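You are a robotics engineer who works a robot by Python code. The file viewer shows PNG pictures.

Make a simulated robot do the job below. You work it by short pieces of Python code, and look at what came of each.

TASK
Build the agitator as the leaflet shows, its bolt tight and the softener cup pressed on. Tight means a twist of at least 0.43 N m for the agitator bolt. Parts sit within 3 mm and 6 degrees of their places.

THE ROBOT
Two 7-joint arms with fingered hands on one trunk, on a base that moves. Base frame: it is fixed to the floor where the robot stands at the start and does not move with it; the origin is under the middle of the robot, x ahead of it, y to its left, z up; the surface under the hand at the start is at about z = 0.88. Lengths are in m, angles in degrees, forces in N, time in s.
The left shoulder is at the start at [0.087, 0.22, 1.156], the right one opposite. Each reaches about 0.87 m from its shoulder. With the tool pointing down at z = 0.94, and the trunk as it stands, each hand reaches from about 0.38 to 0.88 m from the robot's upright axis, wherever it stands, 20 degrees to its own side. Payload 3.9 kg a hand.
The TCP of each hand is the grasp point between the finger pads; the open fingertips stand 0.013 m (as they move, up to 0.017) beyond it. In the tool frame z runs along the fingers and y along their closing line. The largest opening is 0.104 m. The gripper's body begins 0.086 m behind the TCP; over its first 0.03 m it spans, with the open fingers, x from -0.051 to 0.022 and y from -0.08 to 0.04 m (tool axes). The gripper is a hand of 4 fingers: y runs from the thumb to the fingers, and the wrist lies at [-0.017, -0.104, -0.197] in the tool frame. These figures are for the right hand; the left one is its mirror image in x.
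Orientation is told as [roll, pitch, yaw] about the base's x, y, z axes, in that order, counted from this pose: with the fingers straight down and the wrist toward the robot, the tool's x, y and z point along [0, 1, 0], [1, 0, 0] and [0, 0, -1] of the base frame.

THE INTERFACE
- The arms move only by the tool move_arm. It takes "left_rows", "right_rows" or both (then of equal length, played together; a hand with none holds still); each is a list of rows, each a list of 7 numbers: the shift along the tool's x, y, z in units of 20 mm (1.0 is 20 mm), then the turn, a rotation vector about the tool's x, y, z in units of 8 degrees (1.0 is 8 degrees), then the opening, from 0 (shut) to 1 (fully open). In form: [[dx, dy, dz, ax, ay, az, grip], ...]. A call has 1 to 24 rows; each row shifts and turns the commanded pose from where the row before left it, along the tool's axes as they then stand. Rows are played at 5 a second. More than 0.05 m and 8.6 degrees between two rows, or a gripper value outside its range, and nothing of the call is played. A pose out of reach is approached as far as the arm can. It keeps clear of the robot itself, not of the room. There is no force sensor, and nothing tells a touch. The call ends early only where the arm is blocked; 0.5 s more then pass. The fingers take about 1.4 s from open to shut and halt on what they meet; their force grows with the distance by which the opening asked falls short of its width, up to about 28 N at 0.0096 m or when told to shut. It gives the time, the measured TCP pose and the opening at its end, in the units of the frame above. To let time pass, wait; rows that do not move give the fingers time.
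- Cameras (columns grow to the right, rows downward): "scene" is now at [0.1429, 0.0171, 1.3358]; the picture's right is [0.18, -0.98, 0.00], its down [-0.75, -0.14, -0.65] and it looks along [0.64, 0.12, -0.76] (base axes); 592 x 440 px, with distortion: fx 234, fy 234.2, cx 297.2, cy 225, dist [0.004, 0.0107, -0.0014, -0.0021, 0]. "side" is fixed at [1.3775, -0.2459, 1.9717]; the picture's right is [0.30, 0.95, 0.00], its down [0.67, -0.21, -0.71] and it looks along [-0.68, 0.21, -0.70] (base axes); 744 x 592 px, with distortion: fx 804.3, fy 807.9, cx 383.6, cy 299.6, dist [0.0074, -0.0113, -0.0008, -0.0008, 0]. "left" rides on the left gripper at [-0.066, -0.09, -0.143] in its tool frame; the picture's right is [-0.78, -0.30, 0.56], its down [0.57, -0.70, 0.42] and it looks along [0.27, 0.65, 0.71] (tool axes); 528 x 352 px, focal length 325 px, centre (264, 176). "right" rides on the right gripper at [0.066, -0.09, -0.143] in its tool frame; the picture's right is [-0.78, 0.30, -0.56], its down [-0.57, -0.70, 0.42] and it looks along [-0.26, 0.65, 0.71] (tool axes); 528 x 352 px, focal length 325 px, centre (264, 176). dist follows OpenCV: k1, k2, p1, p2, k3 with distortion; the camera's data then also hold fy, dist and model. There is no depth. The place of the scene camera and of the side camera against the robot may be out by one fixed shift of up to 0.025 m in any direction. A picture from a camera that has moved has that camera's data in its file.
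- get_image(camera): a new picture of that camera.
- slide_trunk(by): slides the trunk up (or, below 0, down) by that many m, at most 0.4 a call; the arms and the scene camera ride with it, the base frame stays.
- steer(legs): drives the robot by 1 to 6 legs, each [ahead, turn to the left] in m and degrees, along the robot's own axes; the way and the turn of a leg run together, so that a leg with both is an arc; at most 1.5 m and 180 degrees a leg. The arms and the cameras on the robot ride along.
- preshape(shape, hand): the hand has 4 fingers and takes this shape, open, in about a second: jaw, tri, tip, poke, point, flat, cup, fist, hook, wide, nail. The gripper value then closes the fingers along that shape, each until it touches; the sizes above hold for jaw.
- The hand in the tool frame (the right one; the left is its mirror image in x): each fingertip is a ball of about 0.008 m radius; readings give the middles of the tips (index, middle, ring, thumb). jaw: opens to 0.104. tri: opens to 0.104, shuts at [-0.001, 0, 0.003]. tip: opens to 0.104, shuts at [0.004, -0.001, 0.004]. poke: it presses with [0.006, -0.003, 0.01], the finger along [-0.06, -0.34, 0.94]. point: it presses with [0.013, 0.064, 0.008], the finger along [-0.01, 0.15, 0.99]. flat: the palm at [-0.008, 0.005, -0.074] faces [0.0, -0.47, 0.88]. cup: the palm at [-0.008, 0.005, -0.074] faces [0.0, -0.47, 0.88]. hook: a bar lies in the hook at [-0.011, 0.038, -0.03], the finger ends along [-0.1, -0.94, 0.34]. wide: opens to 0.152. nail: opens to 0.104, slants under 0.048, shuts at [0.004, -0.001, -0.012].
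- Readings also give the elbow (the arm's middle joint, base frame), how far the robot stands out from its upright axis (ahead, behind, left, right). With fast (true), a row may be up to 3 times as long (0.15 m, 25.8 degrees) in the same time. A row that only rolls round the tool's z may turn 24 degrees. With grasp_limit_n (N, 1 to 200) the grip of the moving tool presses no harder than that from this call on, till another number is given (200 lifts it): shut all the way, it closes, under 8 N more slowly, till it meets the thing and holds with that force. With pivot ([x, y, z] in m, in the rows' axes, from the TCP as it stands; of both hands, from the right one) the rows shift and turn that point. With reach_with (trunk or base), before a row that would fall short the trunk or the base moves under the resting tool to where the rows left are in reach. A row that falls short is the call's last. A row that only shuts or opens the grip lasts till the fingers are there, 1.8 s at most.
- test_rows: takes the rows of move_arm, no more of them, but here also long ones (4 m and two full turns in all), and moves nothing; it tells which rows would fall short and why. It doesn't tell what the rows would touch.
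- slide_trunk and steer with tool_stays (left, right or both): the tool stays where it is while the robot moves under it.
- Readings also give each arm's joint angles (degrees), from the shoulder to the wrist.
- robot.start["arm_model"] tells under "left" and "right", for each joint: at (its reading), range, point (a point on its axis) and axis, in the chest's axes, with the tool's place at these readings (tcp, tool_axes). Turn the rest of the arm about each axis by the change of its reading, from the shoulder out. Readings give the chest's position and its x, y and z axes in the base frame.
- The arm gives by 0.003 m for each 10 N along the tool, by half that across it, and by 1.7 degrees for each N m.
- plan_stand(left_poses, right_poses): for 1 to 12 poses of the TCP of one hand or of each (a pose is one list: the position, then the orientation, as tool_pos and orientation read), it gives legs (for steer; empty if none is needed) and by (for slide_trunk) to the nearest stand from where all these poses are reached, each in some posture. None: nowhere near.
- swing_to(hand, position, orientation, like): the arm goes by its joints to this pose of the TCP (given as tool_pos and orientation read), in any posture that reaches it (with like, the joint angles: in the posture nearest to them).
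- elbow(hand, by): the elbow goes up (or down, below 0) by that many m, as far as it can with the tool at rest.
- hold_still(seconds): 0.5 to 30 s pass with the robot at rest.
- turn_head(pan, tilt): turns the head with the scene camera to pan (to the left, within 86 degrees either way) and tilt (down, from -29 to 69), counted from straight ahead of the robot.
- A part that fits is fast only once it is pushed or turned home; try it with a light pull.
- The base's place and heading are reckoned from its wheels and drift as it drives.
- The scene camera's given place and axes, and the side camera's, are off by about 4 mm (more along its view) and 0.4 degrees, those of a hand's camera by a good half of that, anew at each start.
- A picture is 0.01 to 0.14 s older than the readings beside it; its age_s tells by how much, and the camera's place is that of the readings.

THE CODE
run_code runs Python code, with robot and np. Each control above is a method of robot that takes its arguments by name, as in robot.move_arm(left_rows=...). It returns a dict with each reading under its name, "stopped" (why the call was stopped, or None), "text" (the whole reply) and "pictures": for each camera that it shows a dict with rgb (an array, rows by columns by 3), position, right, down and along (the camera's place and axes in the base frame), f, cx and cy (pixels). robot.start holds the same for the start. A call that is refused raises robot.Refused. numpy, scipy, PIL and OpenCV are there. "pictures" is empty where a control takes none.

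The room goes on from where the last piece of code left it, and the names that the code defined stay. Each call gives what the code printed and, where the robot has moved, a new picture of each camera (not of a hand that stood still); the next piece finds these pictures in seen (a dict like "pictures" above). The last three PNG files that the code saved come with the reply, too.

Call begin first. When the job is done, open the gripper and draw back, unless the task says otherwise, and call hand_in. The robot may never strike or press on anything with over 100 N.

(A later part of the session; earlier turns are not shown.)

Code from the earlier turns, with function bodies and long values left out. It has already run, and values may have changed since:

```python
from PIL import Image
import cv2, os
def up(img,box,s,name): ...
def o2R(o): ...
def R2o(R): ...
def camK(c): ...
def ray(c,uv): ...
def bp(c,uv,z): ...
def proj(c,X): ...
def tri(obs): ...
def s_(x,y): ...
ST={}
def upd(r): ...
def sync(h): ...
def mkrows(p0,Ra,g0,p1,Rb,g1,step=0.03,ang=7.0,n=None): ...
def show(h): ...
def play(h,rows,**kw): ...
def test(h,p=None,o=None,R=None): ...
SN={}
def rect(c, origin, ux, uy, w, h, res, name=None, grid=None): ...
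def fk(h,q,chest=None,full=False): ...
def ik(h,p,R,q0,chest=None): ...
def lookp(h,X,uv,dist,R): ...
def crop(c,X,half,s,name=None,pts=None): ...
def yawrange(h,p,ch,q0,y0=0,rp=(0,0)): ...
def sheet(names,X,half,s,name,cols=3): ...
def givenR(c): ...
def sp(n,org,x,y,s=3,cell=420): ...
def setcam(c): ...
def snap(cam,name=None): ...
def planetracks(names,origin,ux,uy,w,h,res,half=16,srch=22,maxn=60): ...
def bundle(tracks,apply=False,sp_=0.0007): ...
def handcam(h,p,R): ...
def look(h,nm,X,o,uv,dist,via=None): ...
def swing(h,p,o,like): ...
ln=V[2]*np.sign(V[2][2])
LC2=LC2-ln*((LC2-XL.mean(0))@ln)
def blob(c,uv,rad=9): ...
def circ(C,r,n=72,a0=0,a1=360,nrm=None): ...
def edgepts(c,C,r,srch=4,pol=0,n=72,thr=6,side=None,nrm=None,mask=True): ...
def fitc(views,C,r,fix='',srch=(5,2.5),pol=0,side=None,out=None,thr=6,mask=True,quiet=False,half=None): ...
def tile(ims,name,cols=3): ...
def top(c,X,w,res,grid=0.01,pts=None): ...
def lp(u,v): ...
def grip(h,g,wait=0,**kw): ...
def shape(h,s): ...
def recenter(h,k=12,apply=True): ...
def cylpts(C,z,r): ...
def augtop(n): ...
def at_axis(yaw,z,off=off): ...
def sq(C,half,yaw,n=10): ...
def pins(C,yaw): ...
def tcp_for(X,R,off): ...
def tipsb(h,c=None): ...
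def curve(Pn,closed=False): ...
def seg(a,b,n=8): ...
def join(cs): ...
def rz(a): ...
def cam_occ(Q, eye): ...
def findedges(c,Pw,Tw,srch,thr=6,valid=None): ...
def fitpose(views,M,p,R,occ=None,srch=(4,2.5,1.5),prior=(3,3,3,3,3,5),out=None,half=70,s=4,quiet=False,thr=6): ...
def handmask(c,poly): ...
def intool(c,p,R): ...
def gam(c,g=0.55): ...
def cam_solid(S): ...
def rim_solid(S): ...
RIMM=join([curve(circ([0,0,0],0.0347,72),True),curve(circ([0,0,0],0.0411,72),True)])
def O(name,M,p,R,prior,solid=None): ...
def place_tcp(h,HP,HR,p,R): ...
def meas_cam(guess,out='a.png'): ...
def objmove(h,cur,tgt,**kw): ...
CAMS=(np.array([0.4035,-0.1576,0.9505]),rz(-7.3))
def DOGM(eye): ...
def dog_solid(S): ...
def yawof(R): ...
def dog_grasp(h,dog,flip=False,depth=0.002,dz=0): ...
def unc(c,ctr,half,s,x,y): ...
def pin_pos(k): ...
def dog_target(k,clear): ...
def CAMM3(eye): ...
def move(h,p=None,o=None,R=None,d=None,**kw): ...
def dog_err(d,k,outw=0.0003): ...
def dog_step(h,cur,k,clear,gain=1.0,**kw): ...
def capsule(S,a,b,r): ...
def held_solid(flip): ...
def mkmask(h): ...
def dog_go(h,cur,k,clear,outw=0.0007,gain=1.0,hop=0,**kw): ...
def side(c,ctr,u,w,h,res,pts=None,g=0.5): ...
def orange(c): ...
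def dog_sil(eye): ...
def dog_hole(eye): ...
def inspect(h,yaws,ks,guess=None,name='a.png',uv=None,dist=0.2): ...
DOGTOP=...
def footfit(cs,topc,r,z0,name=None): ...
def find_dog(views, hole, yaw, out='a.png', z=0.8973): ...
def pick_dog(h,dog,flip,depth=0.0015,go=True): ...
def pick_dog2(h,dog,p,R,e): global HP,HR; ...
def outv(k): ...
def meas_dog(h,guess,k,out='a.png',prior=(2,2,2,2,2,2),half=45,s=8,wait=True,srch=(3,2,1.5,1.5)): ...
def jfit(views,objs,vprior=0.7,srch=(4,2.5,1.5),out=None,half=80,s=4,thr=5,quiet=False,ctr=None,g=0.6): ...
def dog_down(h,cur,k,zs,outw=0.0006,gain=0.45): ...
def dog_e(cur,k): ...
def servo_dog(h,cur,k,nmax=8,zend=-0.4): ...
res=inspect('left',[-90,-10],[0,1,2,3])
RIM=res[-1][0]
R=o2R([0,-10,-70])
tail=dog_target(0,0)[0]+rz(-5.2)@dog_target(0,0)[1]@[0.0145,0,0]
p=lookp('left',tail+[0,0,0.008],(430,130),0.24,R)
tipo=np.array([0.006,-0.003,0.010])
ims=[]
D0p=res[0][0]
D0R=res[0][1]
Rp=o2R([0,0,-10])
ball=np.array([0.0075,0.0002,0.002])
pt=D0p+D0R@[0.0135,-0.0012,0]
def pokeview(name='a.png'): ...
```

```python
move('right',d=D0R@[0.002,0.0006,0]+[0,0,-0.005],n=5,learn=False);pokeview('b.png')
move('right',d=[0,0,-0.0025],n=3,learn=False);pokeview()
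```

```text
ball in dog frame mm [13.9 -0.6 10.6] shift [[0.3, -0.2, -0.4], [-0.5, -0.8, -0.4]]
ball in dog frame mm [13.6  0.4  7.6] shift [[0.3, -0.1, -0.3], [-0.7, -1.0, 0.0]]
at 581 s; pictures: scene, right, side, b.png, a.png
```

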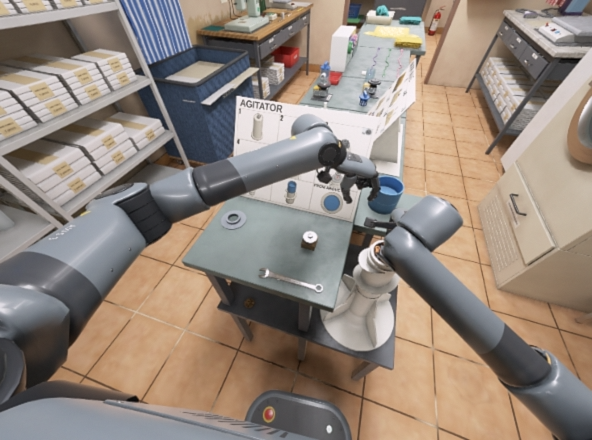

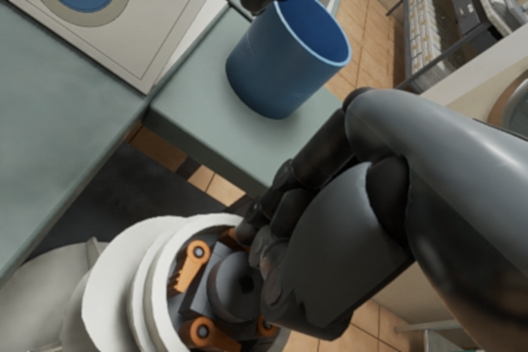

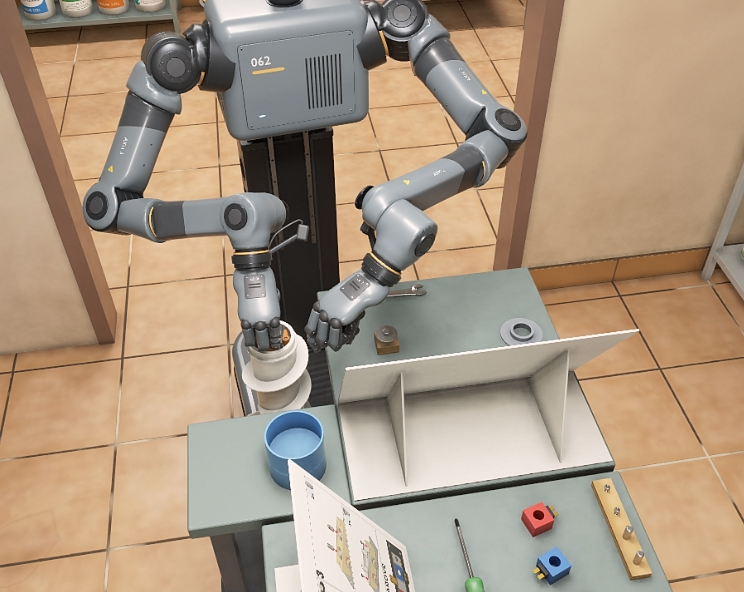

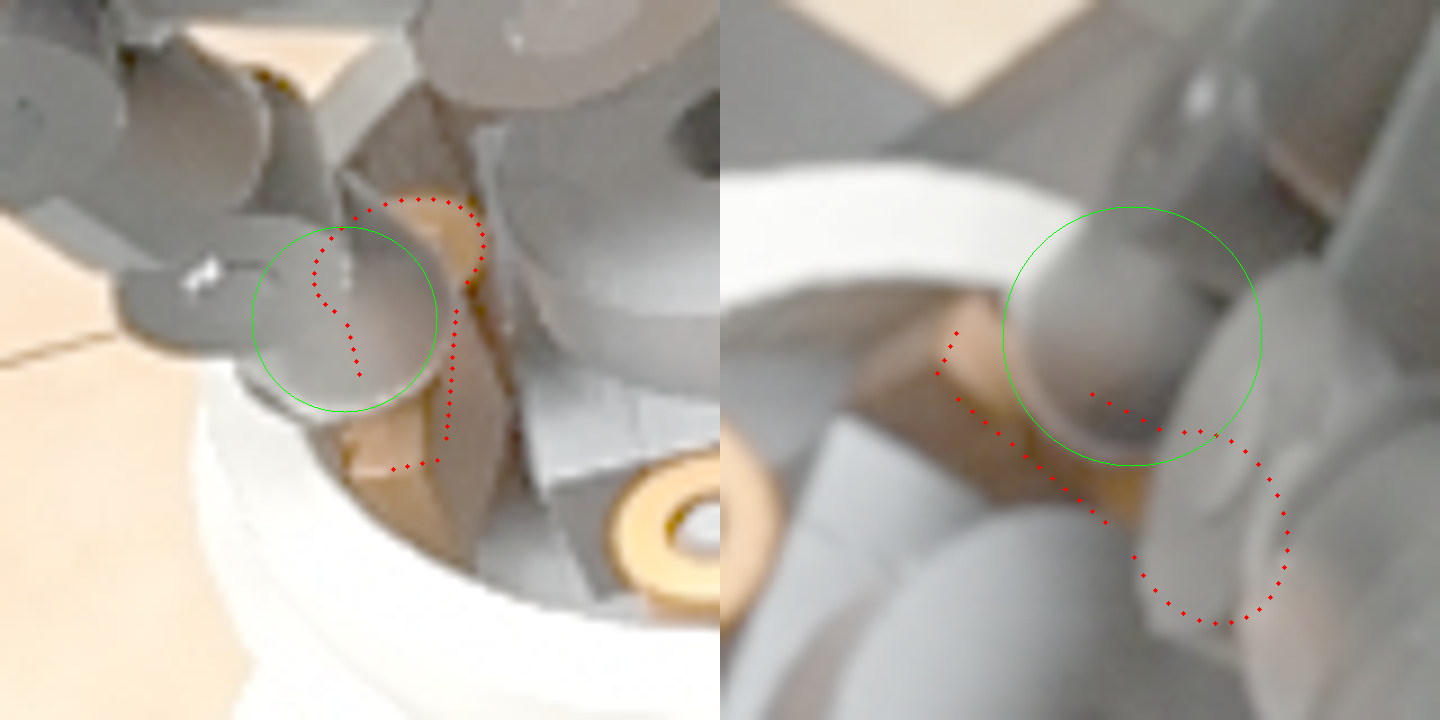

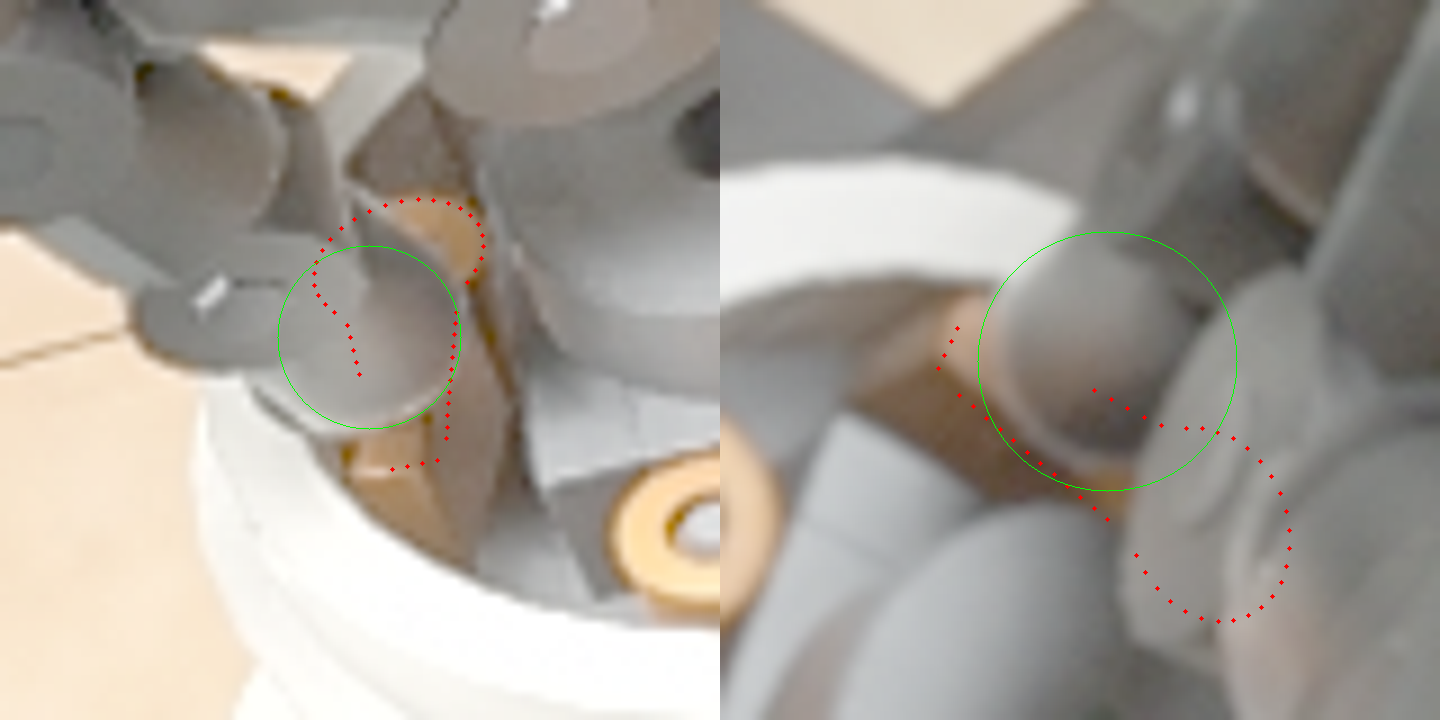

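```python
move('right',d=[0,0,-0.0008],n=2,learn=False)
move('right',d=D0R@[0,0.0007,0],n=2,learn=False);pokeview()
```

```text
ball in dog frame mm [15.8 -0.3  6.9] shift [[0.3, -0.1, -0.4], [0.0, -0.4, -0.2]]
at 583 s; pictures: scene, side, a.png
```

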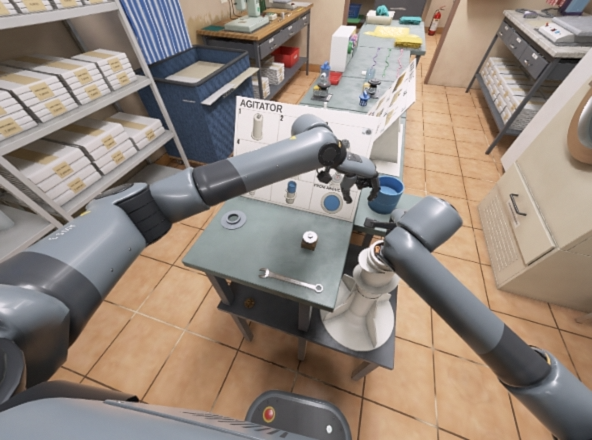

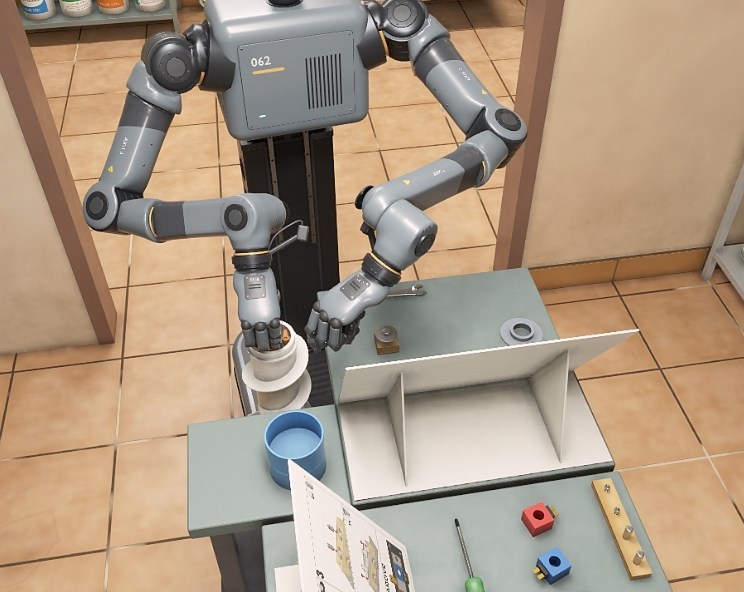

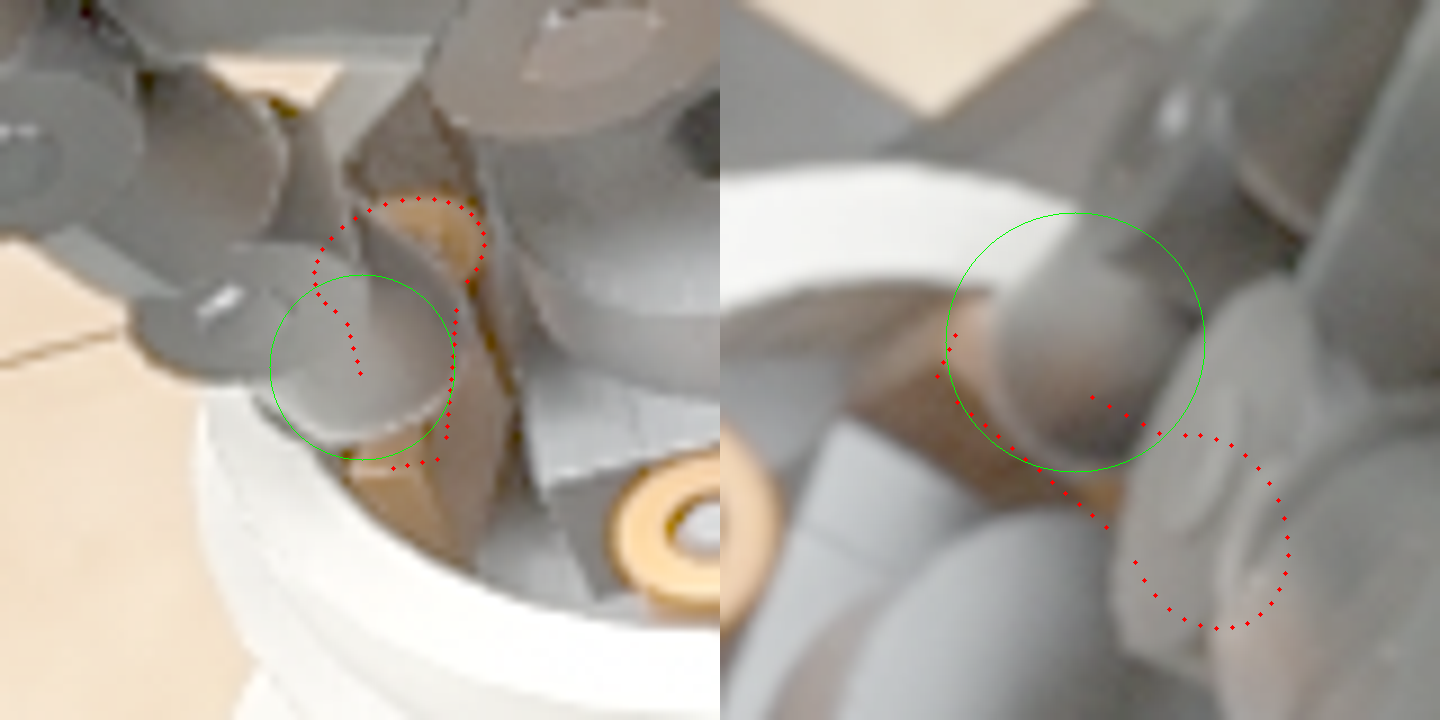

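```python
move('right',d=[0,0,-0.0005],n=1,learn=False)
move('right',d=D0R@[0,0.0008,0],n=2,learn=False);pokeview()
```

```text
ball in dog frame mm [15.9  1.   6.4] shift [[0.5, -0.2, -0.2], [-0.1, -0.0, -0.6]]
at 585 s; pictures: scene, side, a.png
```

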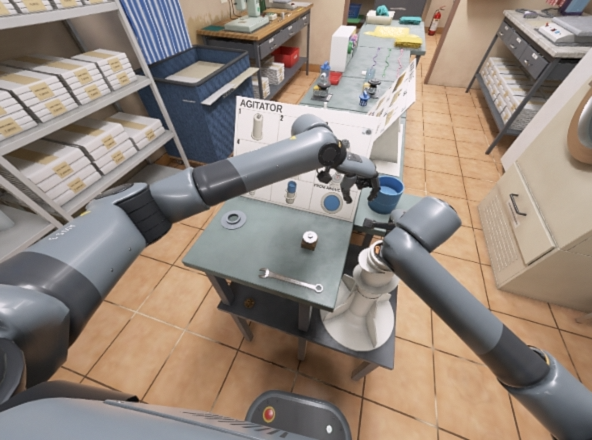

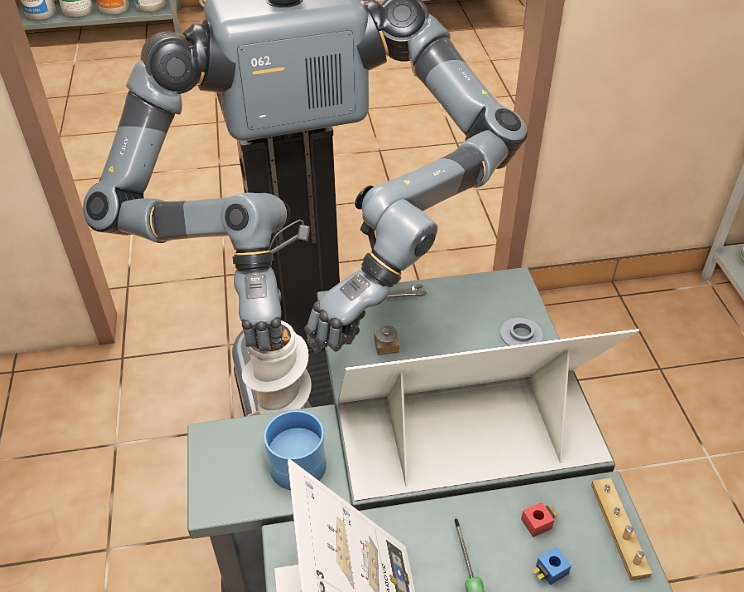

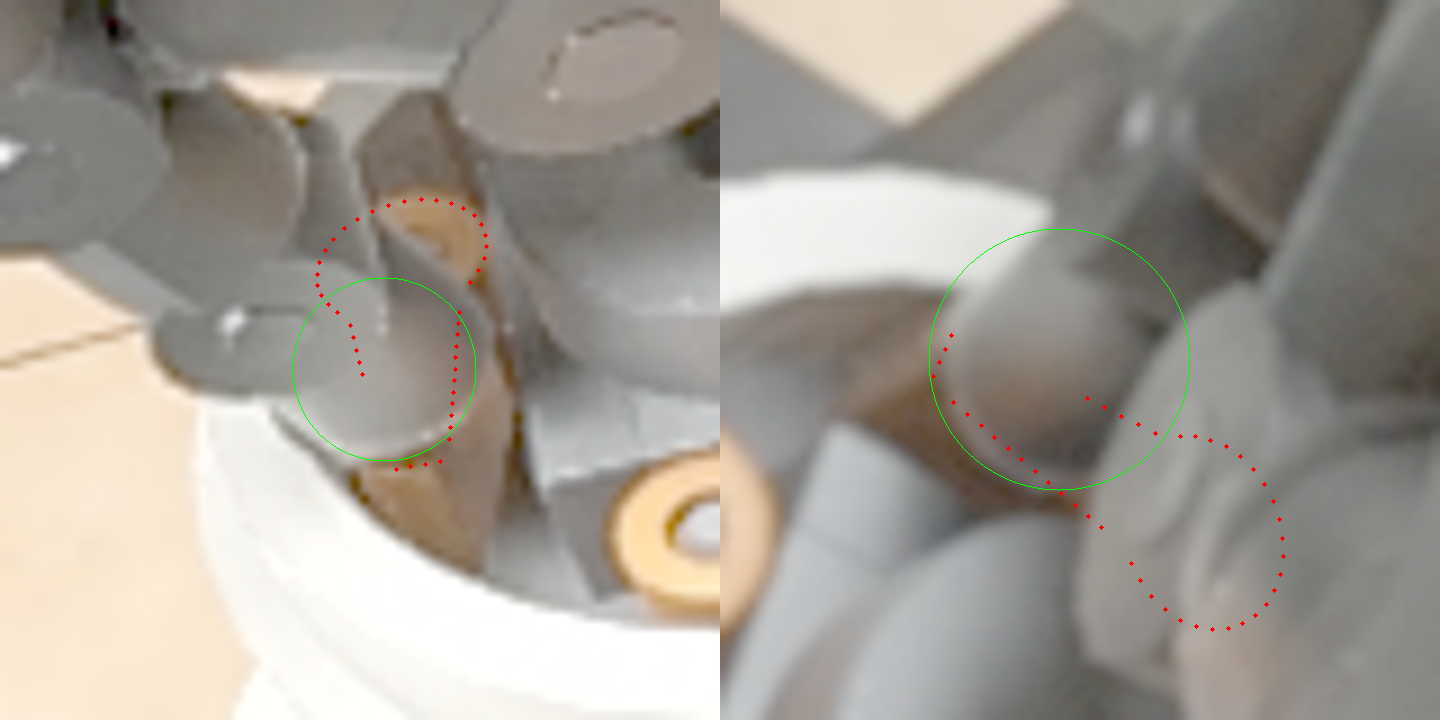

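```python
move('right',d=[0,0,0.004],n=2,learn=False)
move('right',d=[0,0,0.04],step=0.01,learn=False)
move('right',d=[0.0,-0.05,0.03],step=0.015)
move('right',p=[0.46,-0.38,1.06],o=[0,0,25])
move('left',d=[-0.01,0.01,0.02])
res=inspect('left',[-10,-90],[0,1,2,3])
```

```text
dog 0 top - pin top mm [ 0.1  0.2 -0.2] rpy vs nominal [-0.1  0.4 -3.4]
dog 1 top - pin top mm [ 0.1  0.3 -0.1] rpy vs nominal [-0.2  0.6  1.1]
dog 2 top - pin top mm [ 0.2 -0.1 -0.3] rpy vs nominal [-0.  -0.5  2.5]
dog 3 top - pin top mm [-0.1 -0.3 -0.3] rpy vs nominal [ 0.2 -0.5  1.9]
cam [ 0.4035 -0.1576  0.9505] -7.100537866631015 rim [ 0.4032 -0.1574  0.9383] [[0.0003, -0.0006, -0.0], [0.0002, -0.0004, 0.0007]]
at 597 s; pictures: scene, right, left, side, a.png, b.png
```

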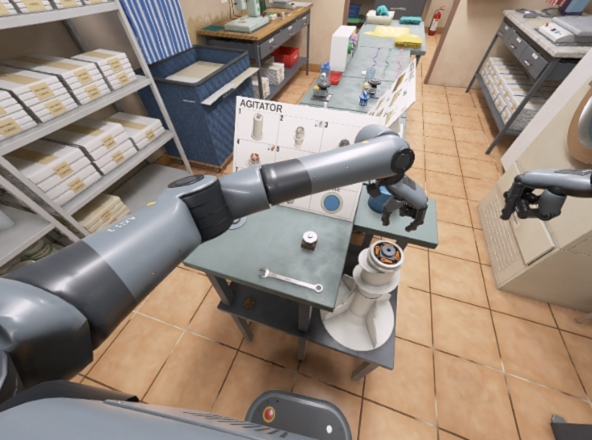

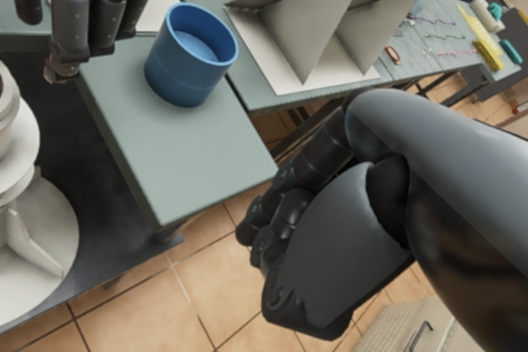

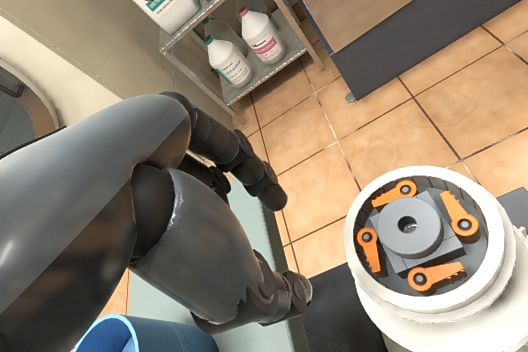

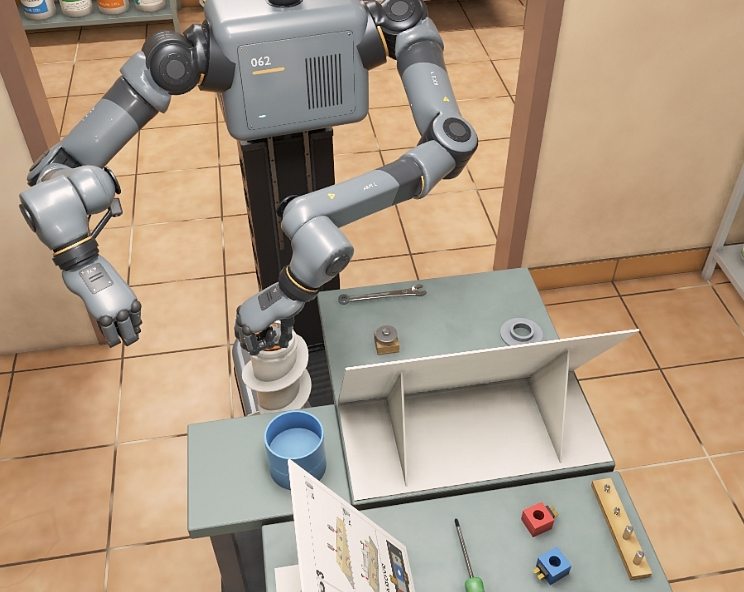

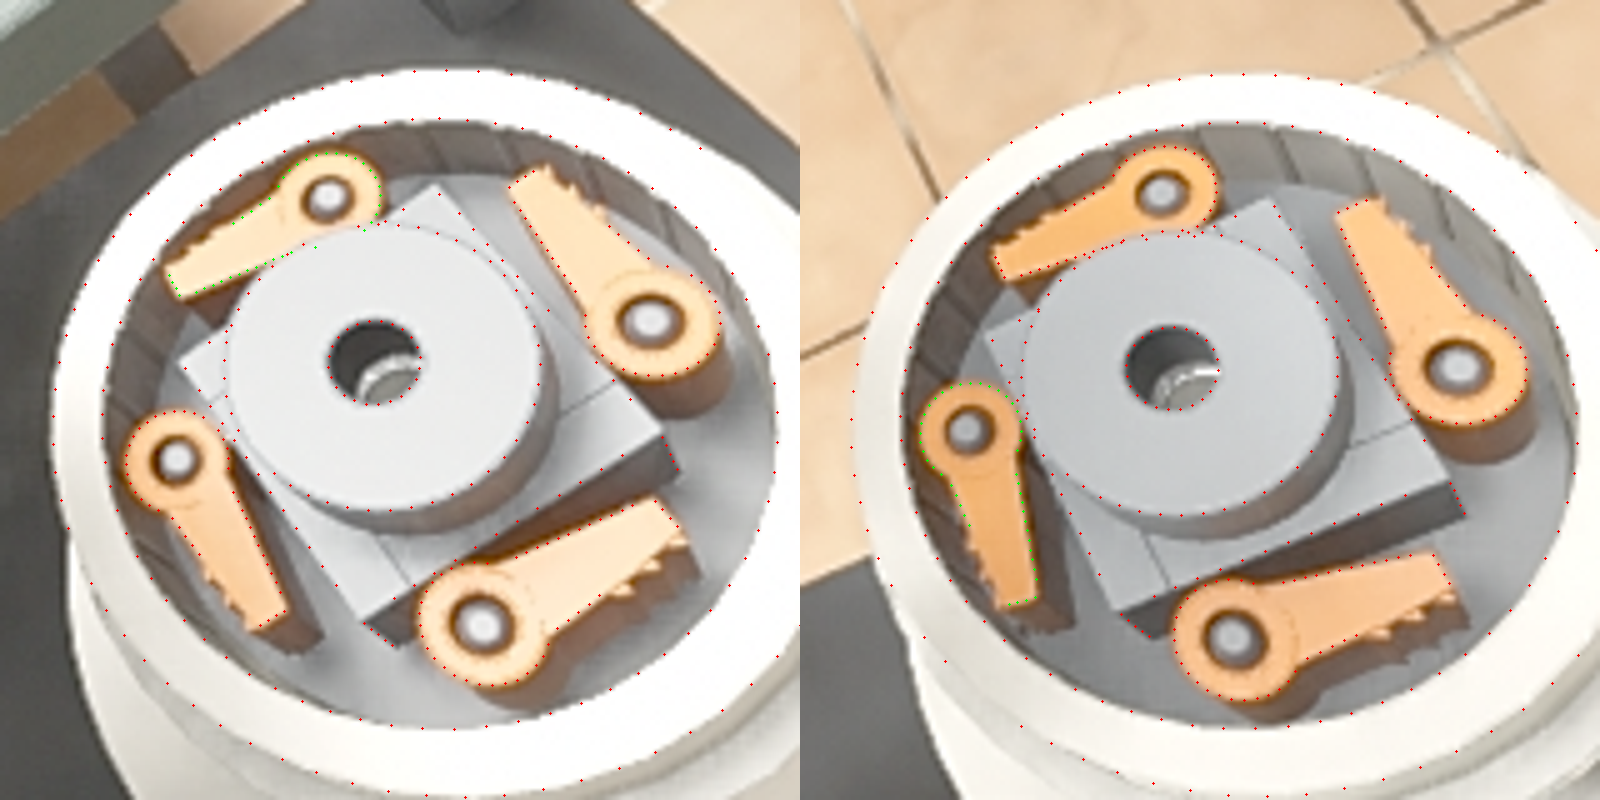

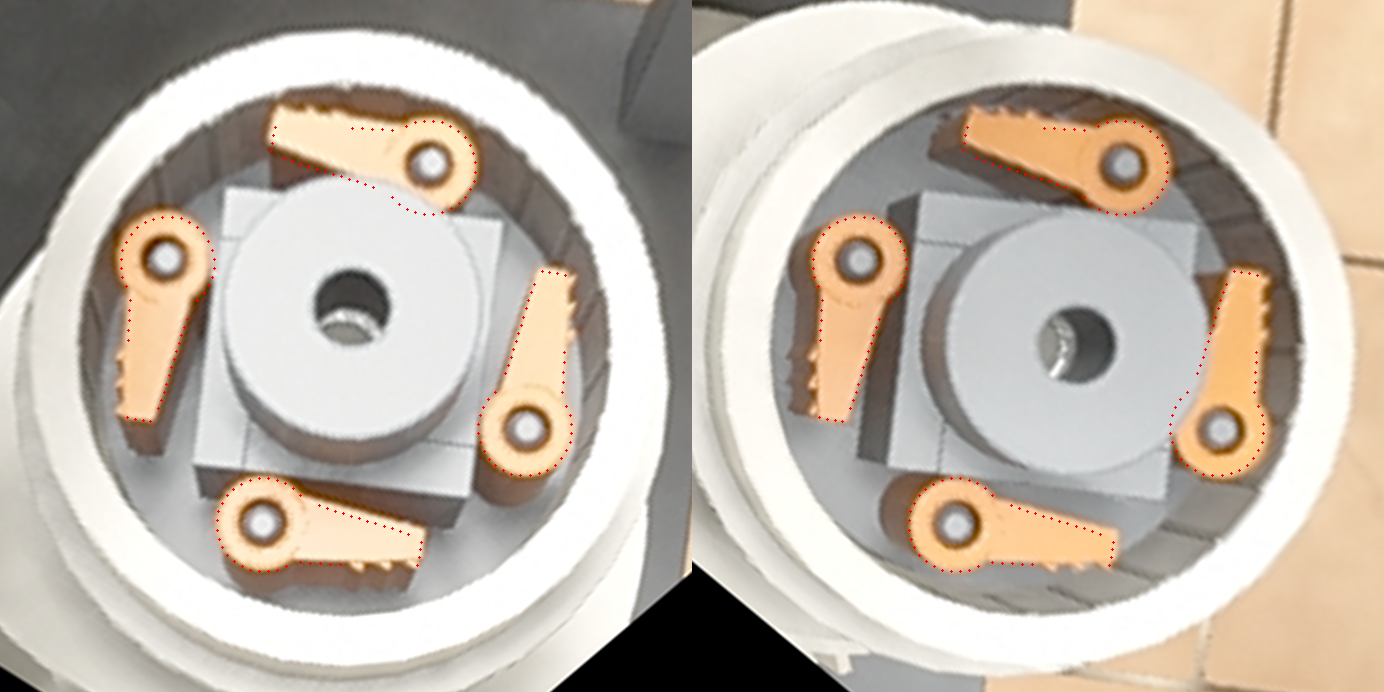

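```python
RIM=res[-1][0];D0p=res[0][0];D0R=res[0][1]
R=o2R([0,-10,-70]);p=lookp('left',D0p+D0R@[0.0145,0,0.02],(430,130),0.24,R);print(p)
move('left',d=[0.01,0.03,0.03]);move('left',p,R=R)
pt=D0p+D0R@[0.0125,-0.0008,0]
move('right',tcp_for(pt+[0,0,0.08],Rp,ball),R=Rp)
move('right',tcp_for(pt+[0,0,0.035],Rp,ball),R=Rp,step=0.01)
move('right',tcp_for(pt+[0,0,0.013],Rp,ball),R=Rp,step=0.004)
def pokeview(name='a.png'):
    upd(robot.hold_still(seconds=0.5));snap('left','pokeL');c2=snap('right','pokeR')
    rs=jfit(['pokeL','pokeR'],[O('cam',CAMM3,CAMS[0],CAMS[1],[.05]*6,cam_solid),O('rim',RIMM,RIM,np.eye(3),[.3,.3,.1,.05,.05,.05],rim_solid)],quiet=True)
    B=c2['ep']+jfit.shift[1]+c2['mR']@ball
    print('ball in dog frame mm',(D0R.T@(B-D0p)*1000).round(1),'shift',(jfit.shift*1000).round(1).tolist())
    ims=[]
    for c in jfit.cams:
        ct=pt+[0,0,0.004];a=crop(gam(c,0.6),ct,40,9).copy();o_=np.round(proj(c,ct)-40)
        for X in D0p+DOGTOP[0]@(rz(1)@dog_target(0,0)[1]).T:
            u=(proj(c,X)-o_+0.5)*9;cv2.circle(a,(int(u[0]),int(u[1])),2,(255,0,0),-1)
        u=(proj(c,B)-o_+0.5)*9;rr=0.008/np.linalg.norm(B-np.array(c['position']))*325*9
        cv2.circle(a,(int(u[0]),int(u[1])),int(rr),(0,255,0),1)
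        ims.append(a)
    tile(ims,name);return D0R.T@(B-D0p)
b_=pokeview()
```

```text
[ 0.5147 -0.0713  1.0058]
ball in dog frame mm [11.5 -1.6 14.2] shift [[0.5, 0.4, -0.4], [0.5, -0.6, 0.1]]
at 604 s; pictures: scene, right, left, side, a.png
```

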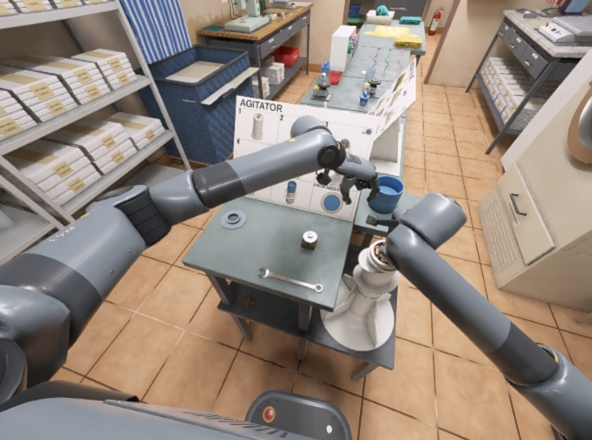

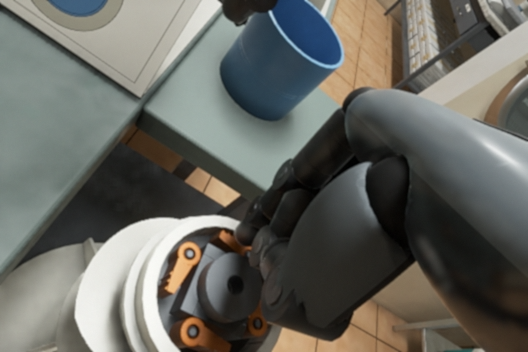

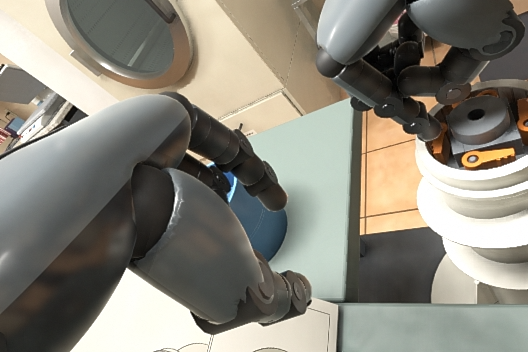

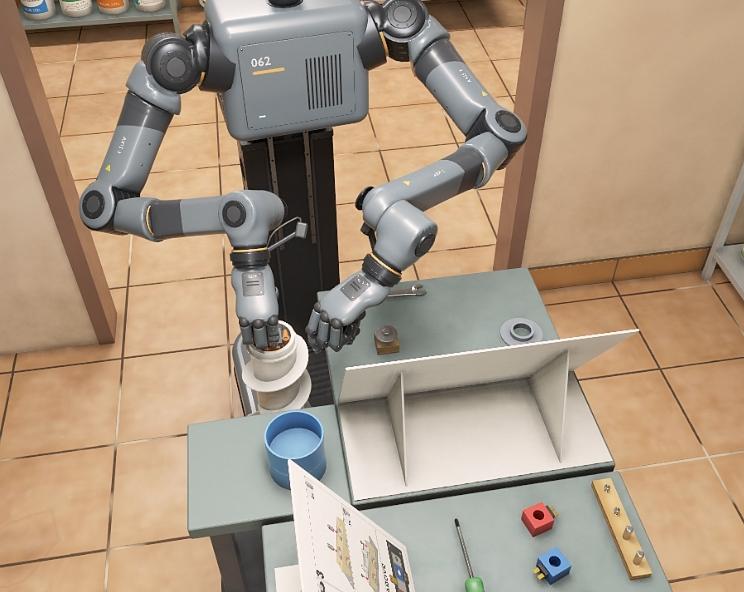

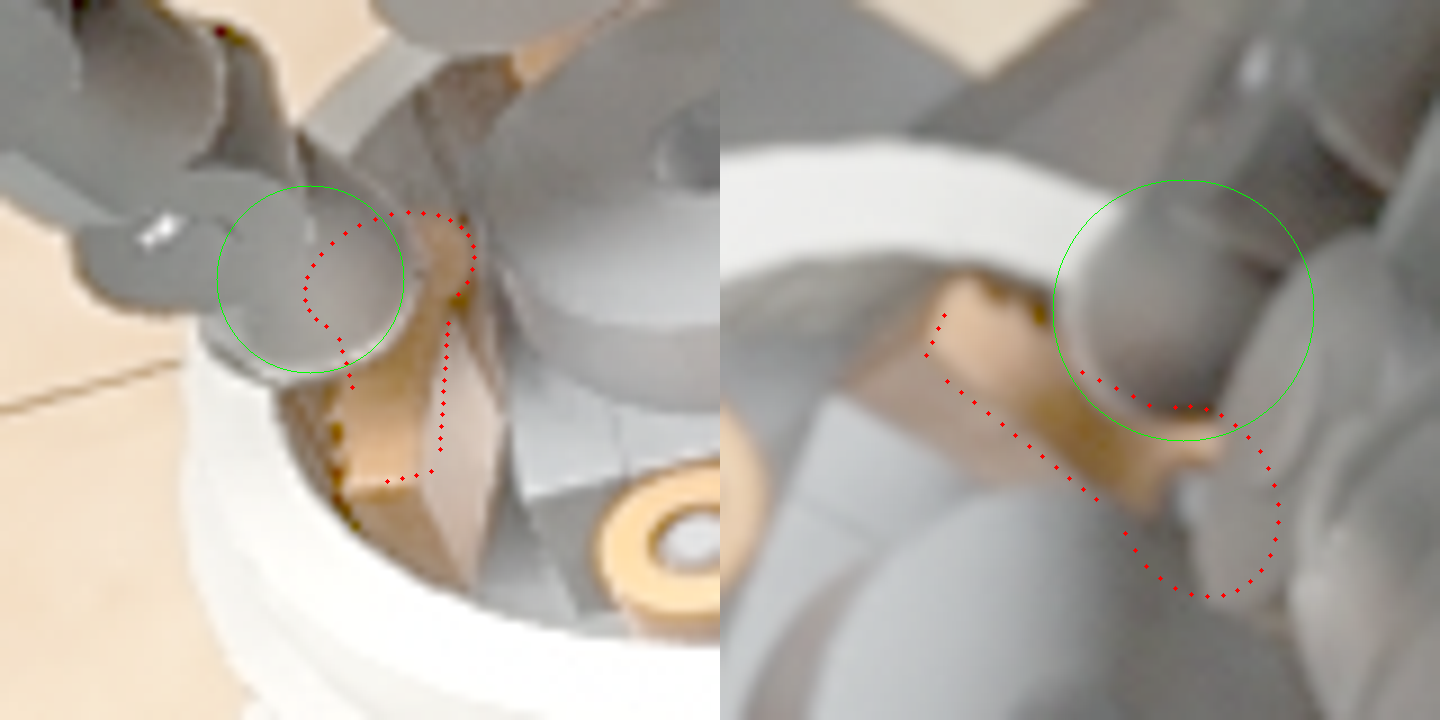

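```python
move('right',d=D0R@[0.0005,-0.0002,0]+[0,0,0.0062-b_[2]],n=8,learn=False);b_=pokeview()
```

```text
ball in dog frame mm [12.  -1.6  5.4] shift [[0.4, 0.2, -0.4], [-0.4, -1.0, -0.3]]
at 607 s; pictures: scene, right, side, a.png
```

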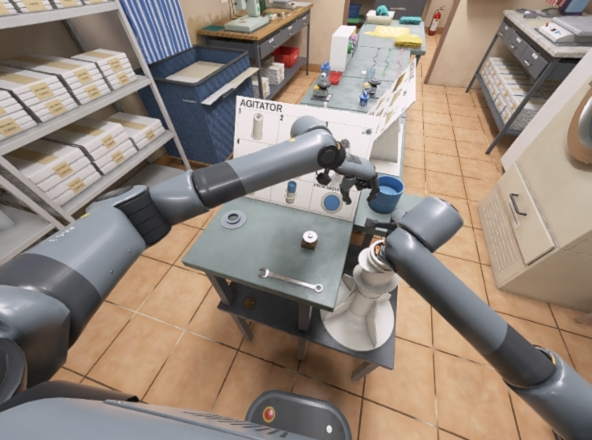

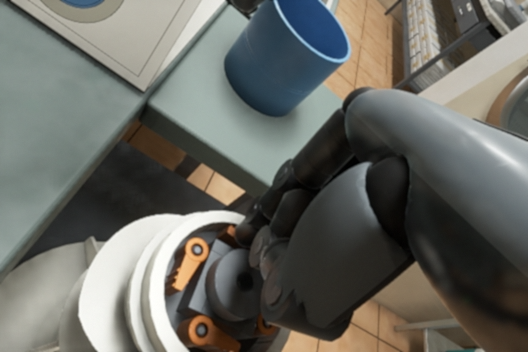

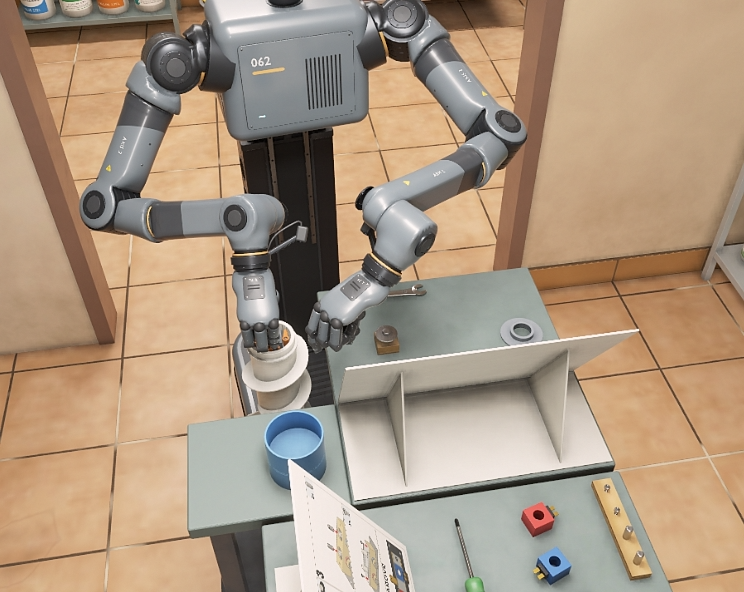

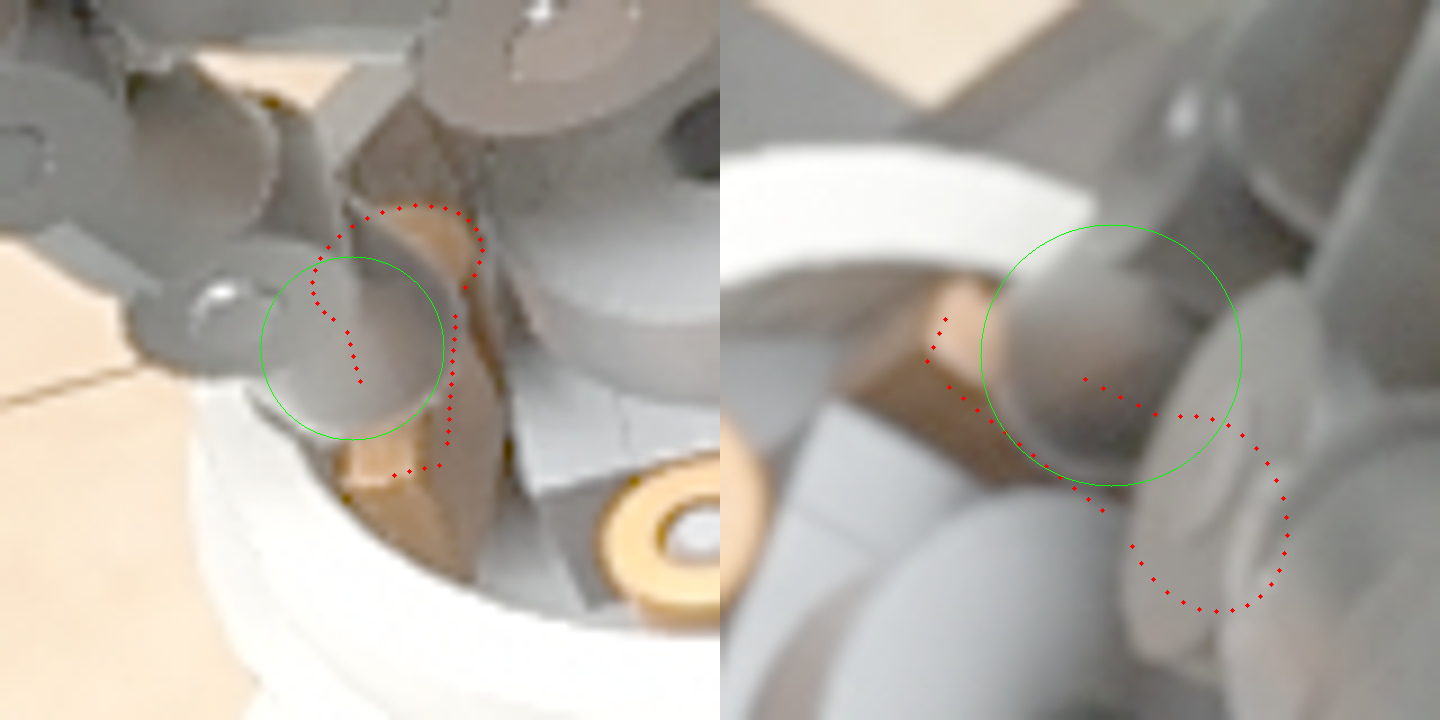

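```python
move('right',d=D0R@[0,0.0009,0]+[0,0,-0.0002],n=3,learn=False);b_=pokeview()
```

```text
ball in dog frame mm [11.5 -0.3  5.9] shift [[0.6, 0.4, -0.3], [0.3, -0.8, 0.3]]
at 608 s; pictures: scene, side, a.png
```

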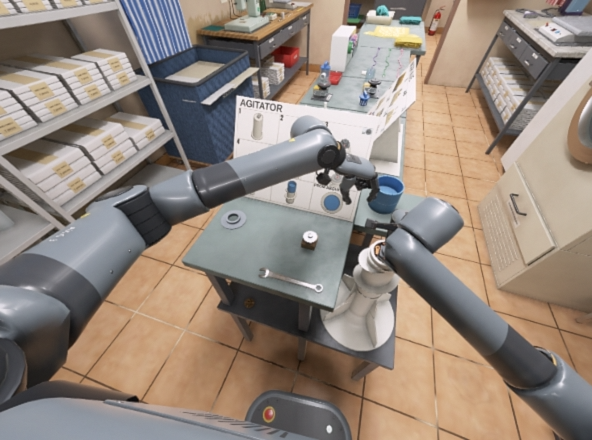

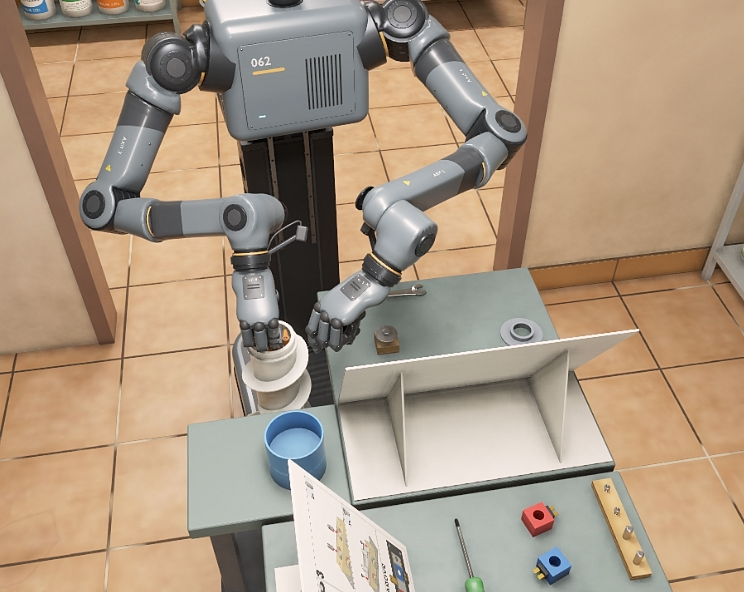

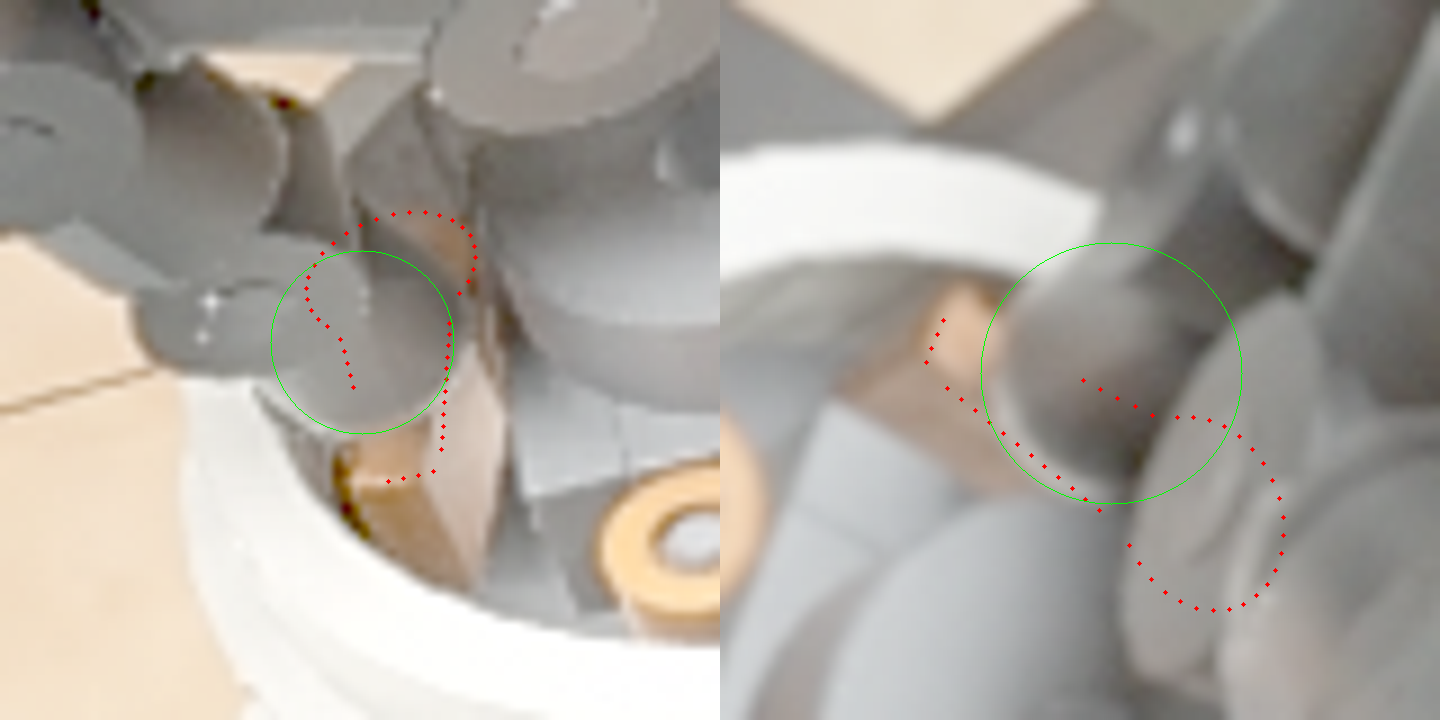

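```python
move('right',d=D0R@[0,0.0007,0]+[0,0,-0.0003],n=3,learn=False);b_=pokeview()
```

```text
ball in dog frame mm [11.6  0.8  5.6] shift [[0.7, 0.1, -0.7], [0.1, -0.5, 0.1]]
at 609 s; pictures: scene, side, a.png
```

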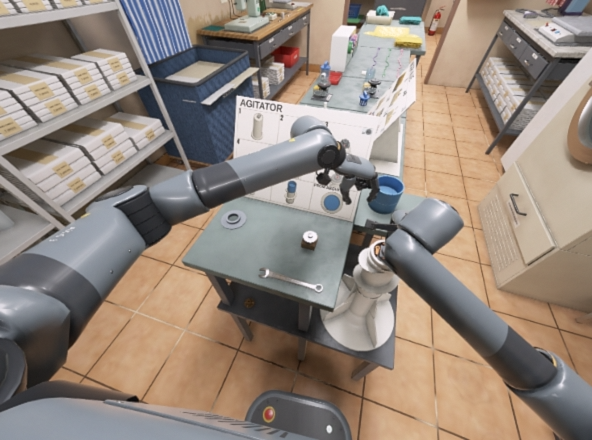

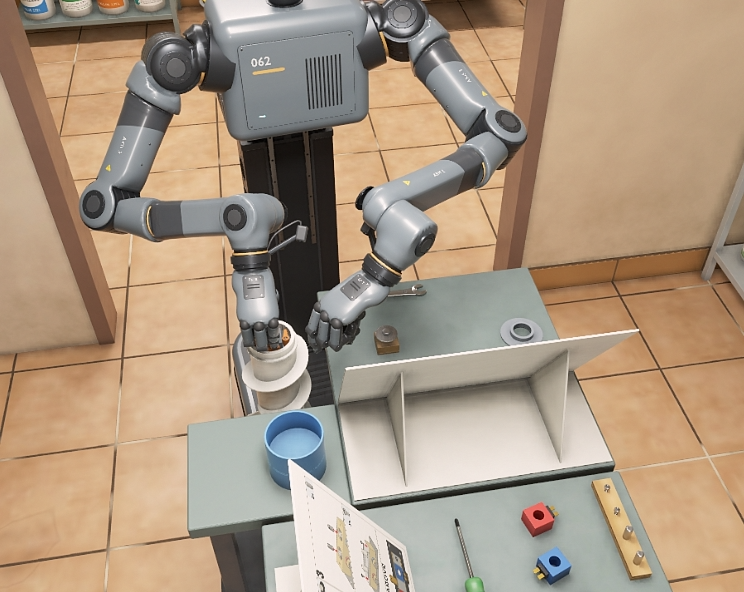

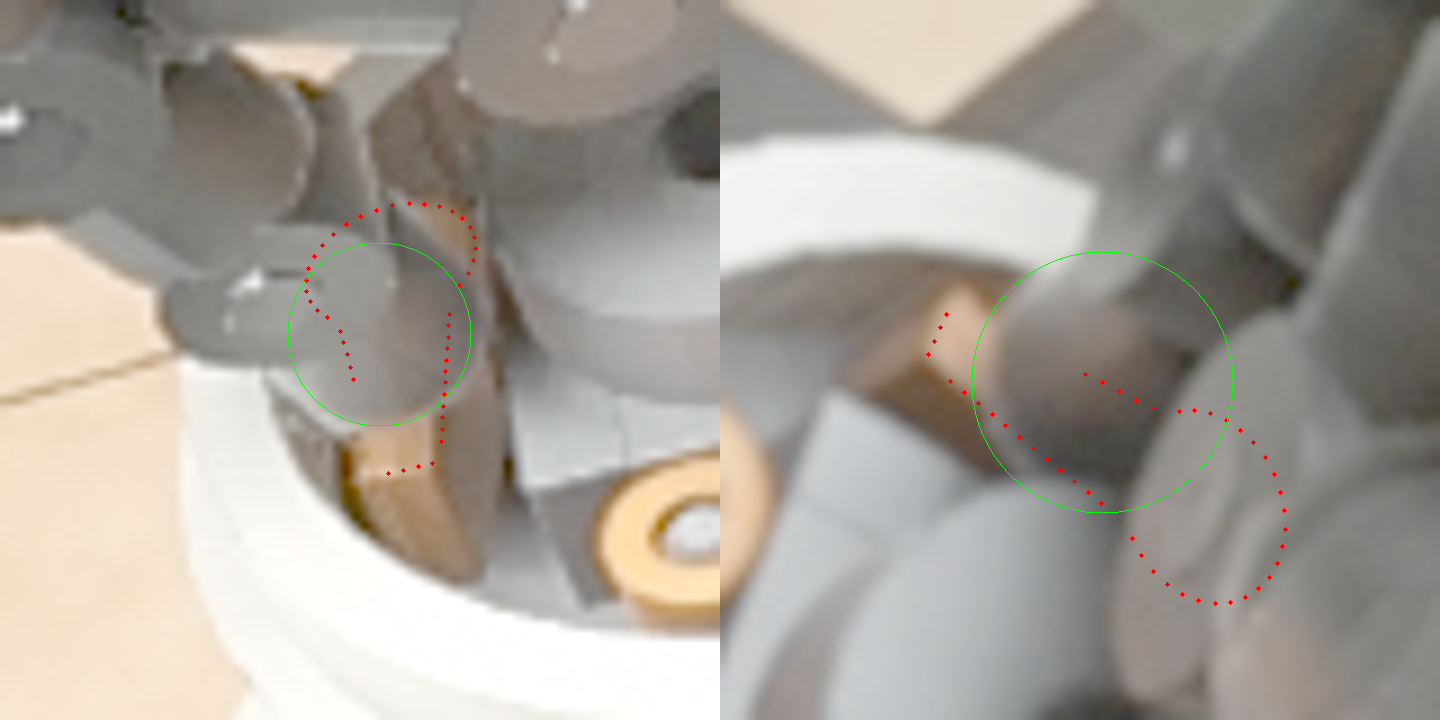

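```python
move('right',d=D0R@[0,0.0003,0],n=2,learn=False)
move('right',d=[0,0,0.004],n=3,learn=False)
move('right',d=[0,0,0.04],step=0.01,learn=False)
move('right',d=[0.0,-0.05,0.03],step=0.015)
move('right',p=[0.46,-0.38,1.06],o=[0,0,25])
move('left',d=[-0.01,0.01,0.02])
res=inspect('left',[-90,-10],[0,1,2,3])
```

```text
dog 0 top - pin top mm [ 0.1  0.1 -0.2] rpy vs nominal [-0.2  0.5 -1.5]
dog 1 top - pin top mm [ 0.   0.4 -0.3] rpy vs nominal [-0.1  0.5  1.2]
dog 2 top - pin top mm [-0.  -0.1 -0.2] rpy vs nominal [-0.  -0.5  2.8]
dog 3 top - pin top mm [-0.2 -0.4 -0.3] rpy vs nominal [ 0.1 -0.6  2.4]
cam [ 0.4035 -0.1576  0.9505] -6.987377400011442 rim [ 0.4033 -0.1575  0.9383] [[0.0009, -0.0014, 0.0004], [0.0009, -0.0001, 0.0001]]
at 621 s; pictures: scene, right, left, side, a.png, b.png
```

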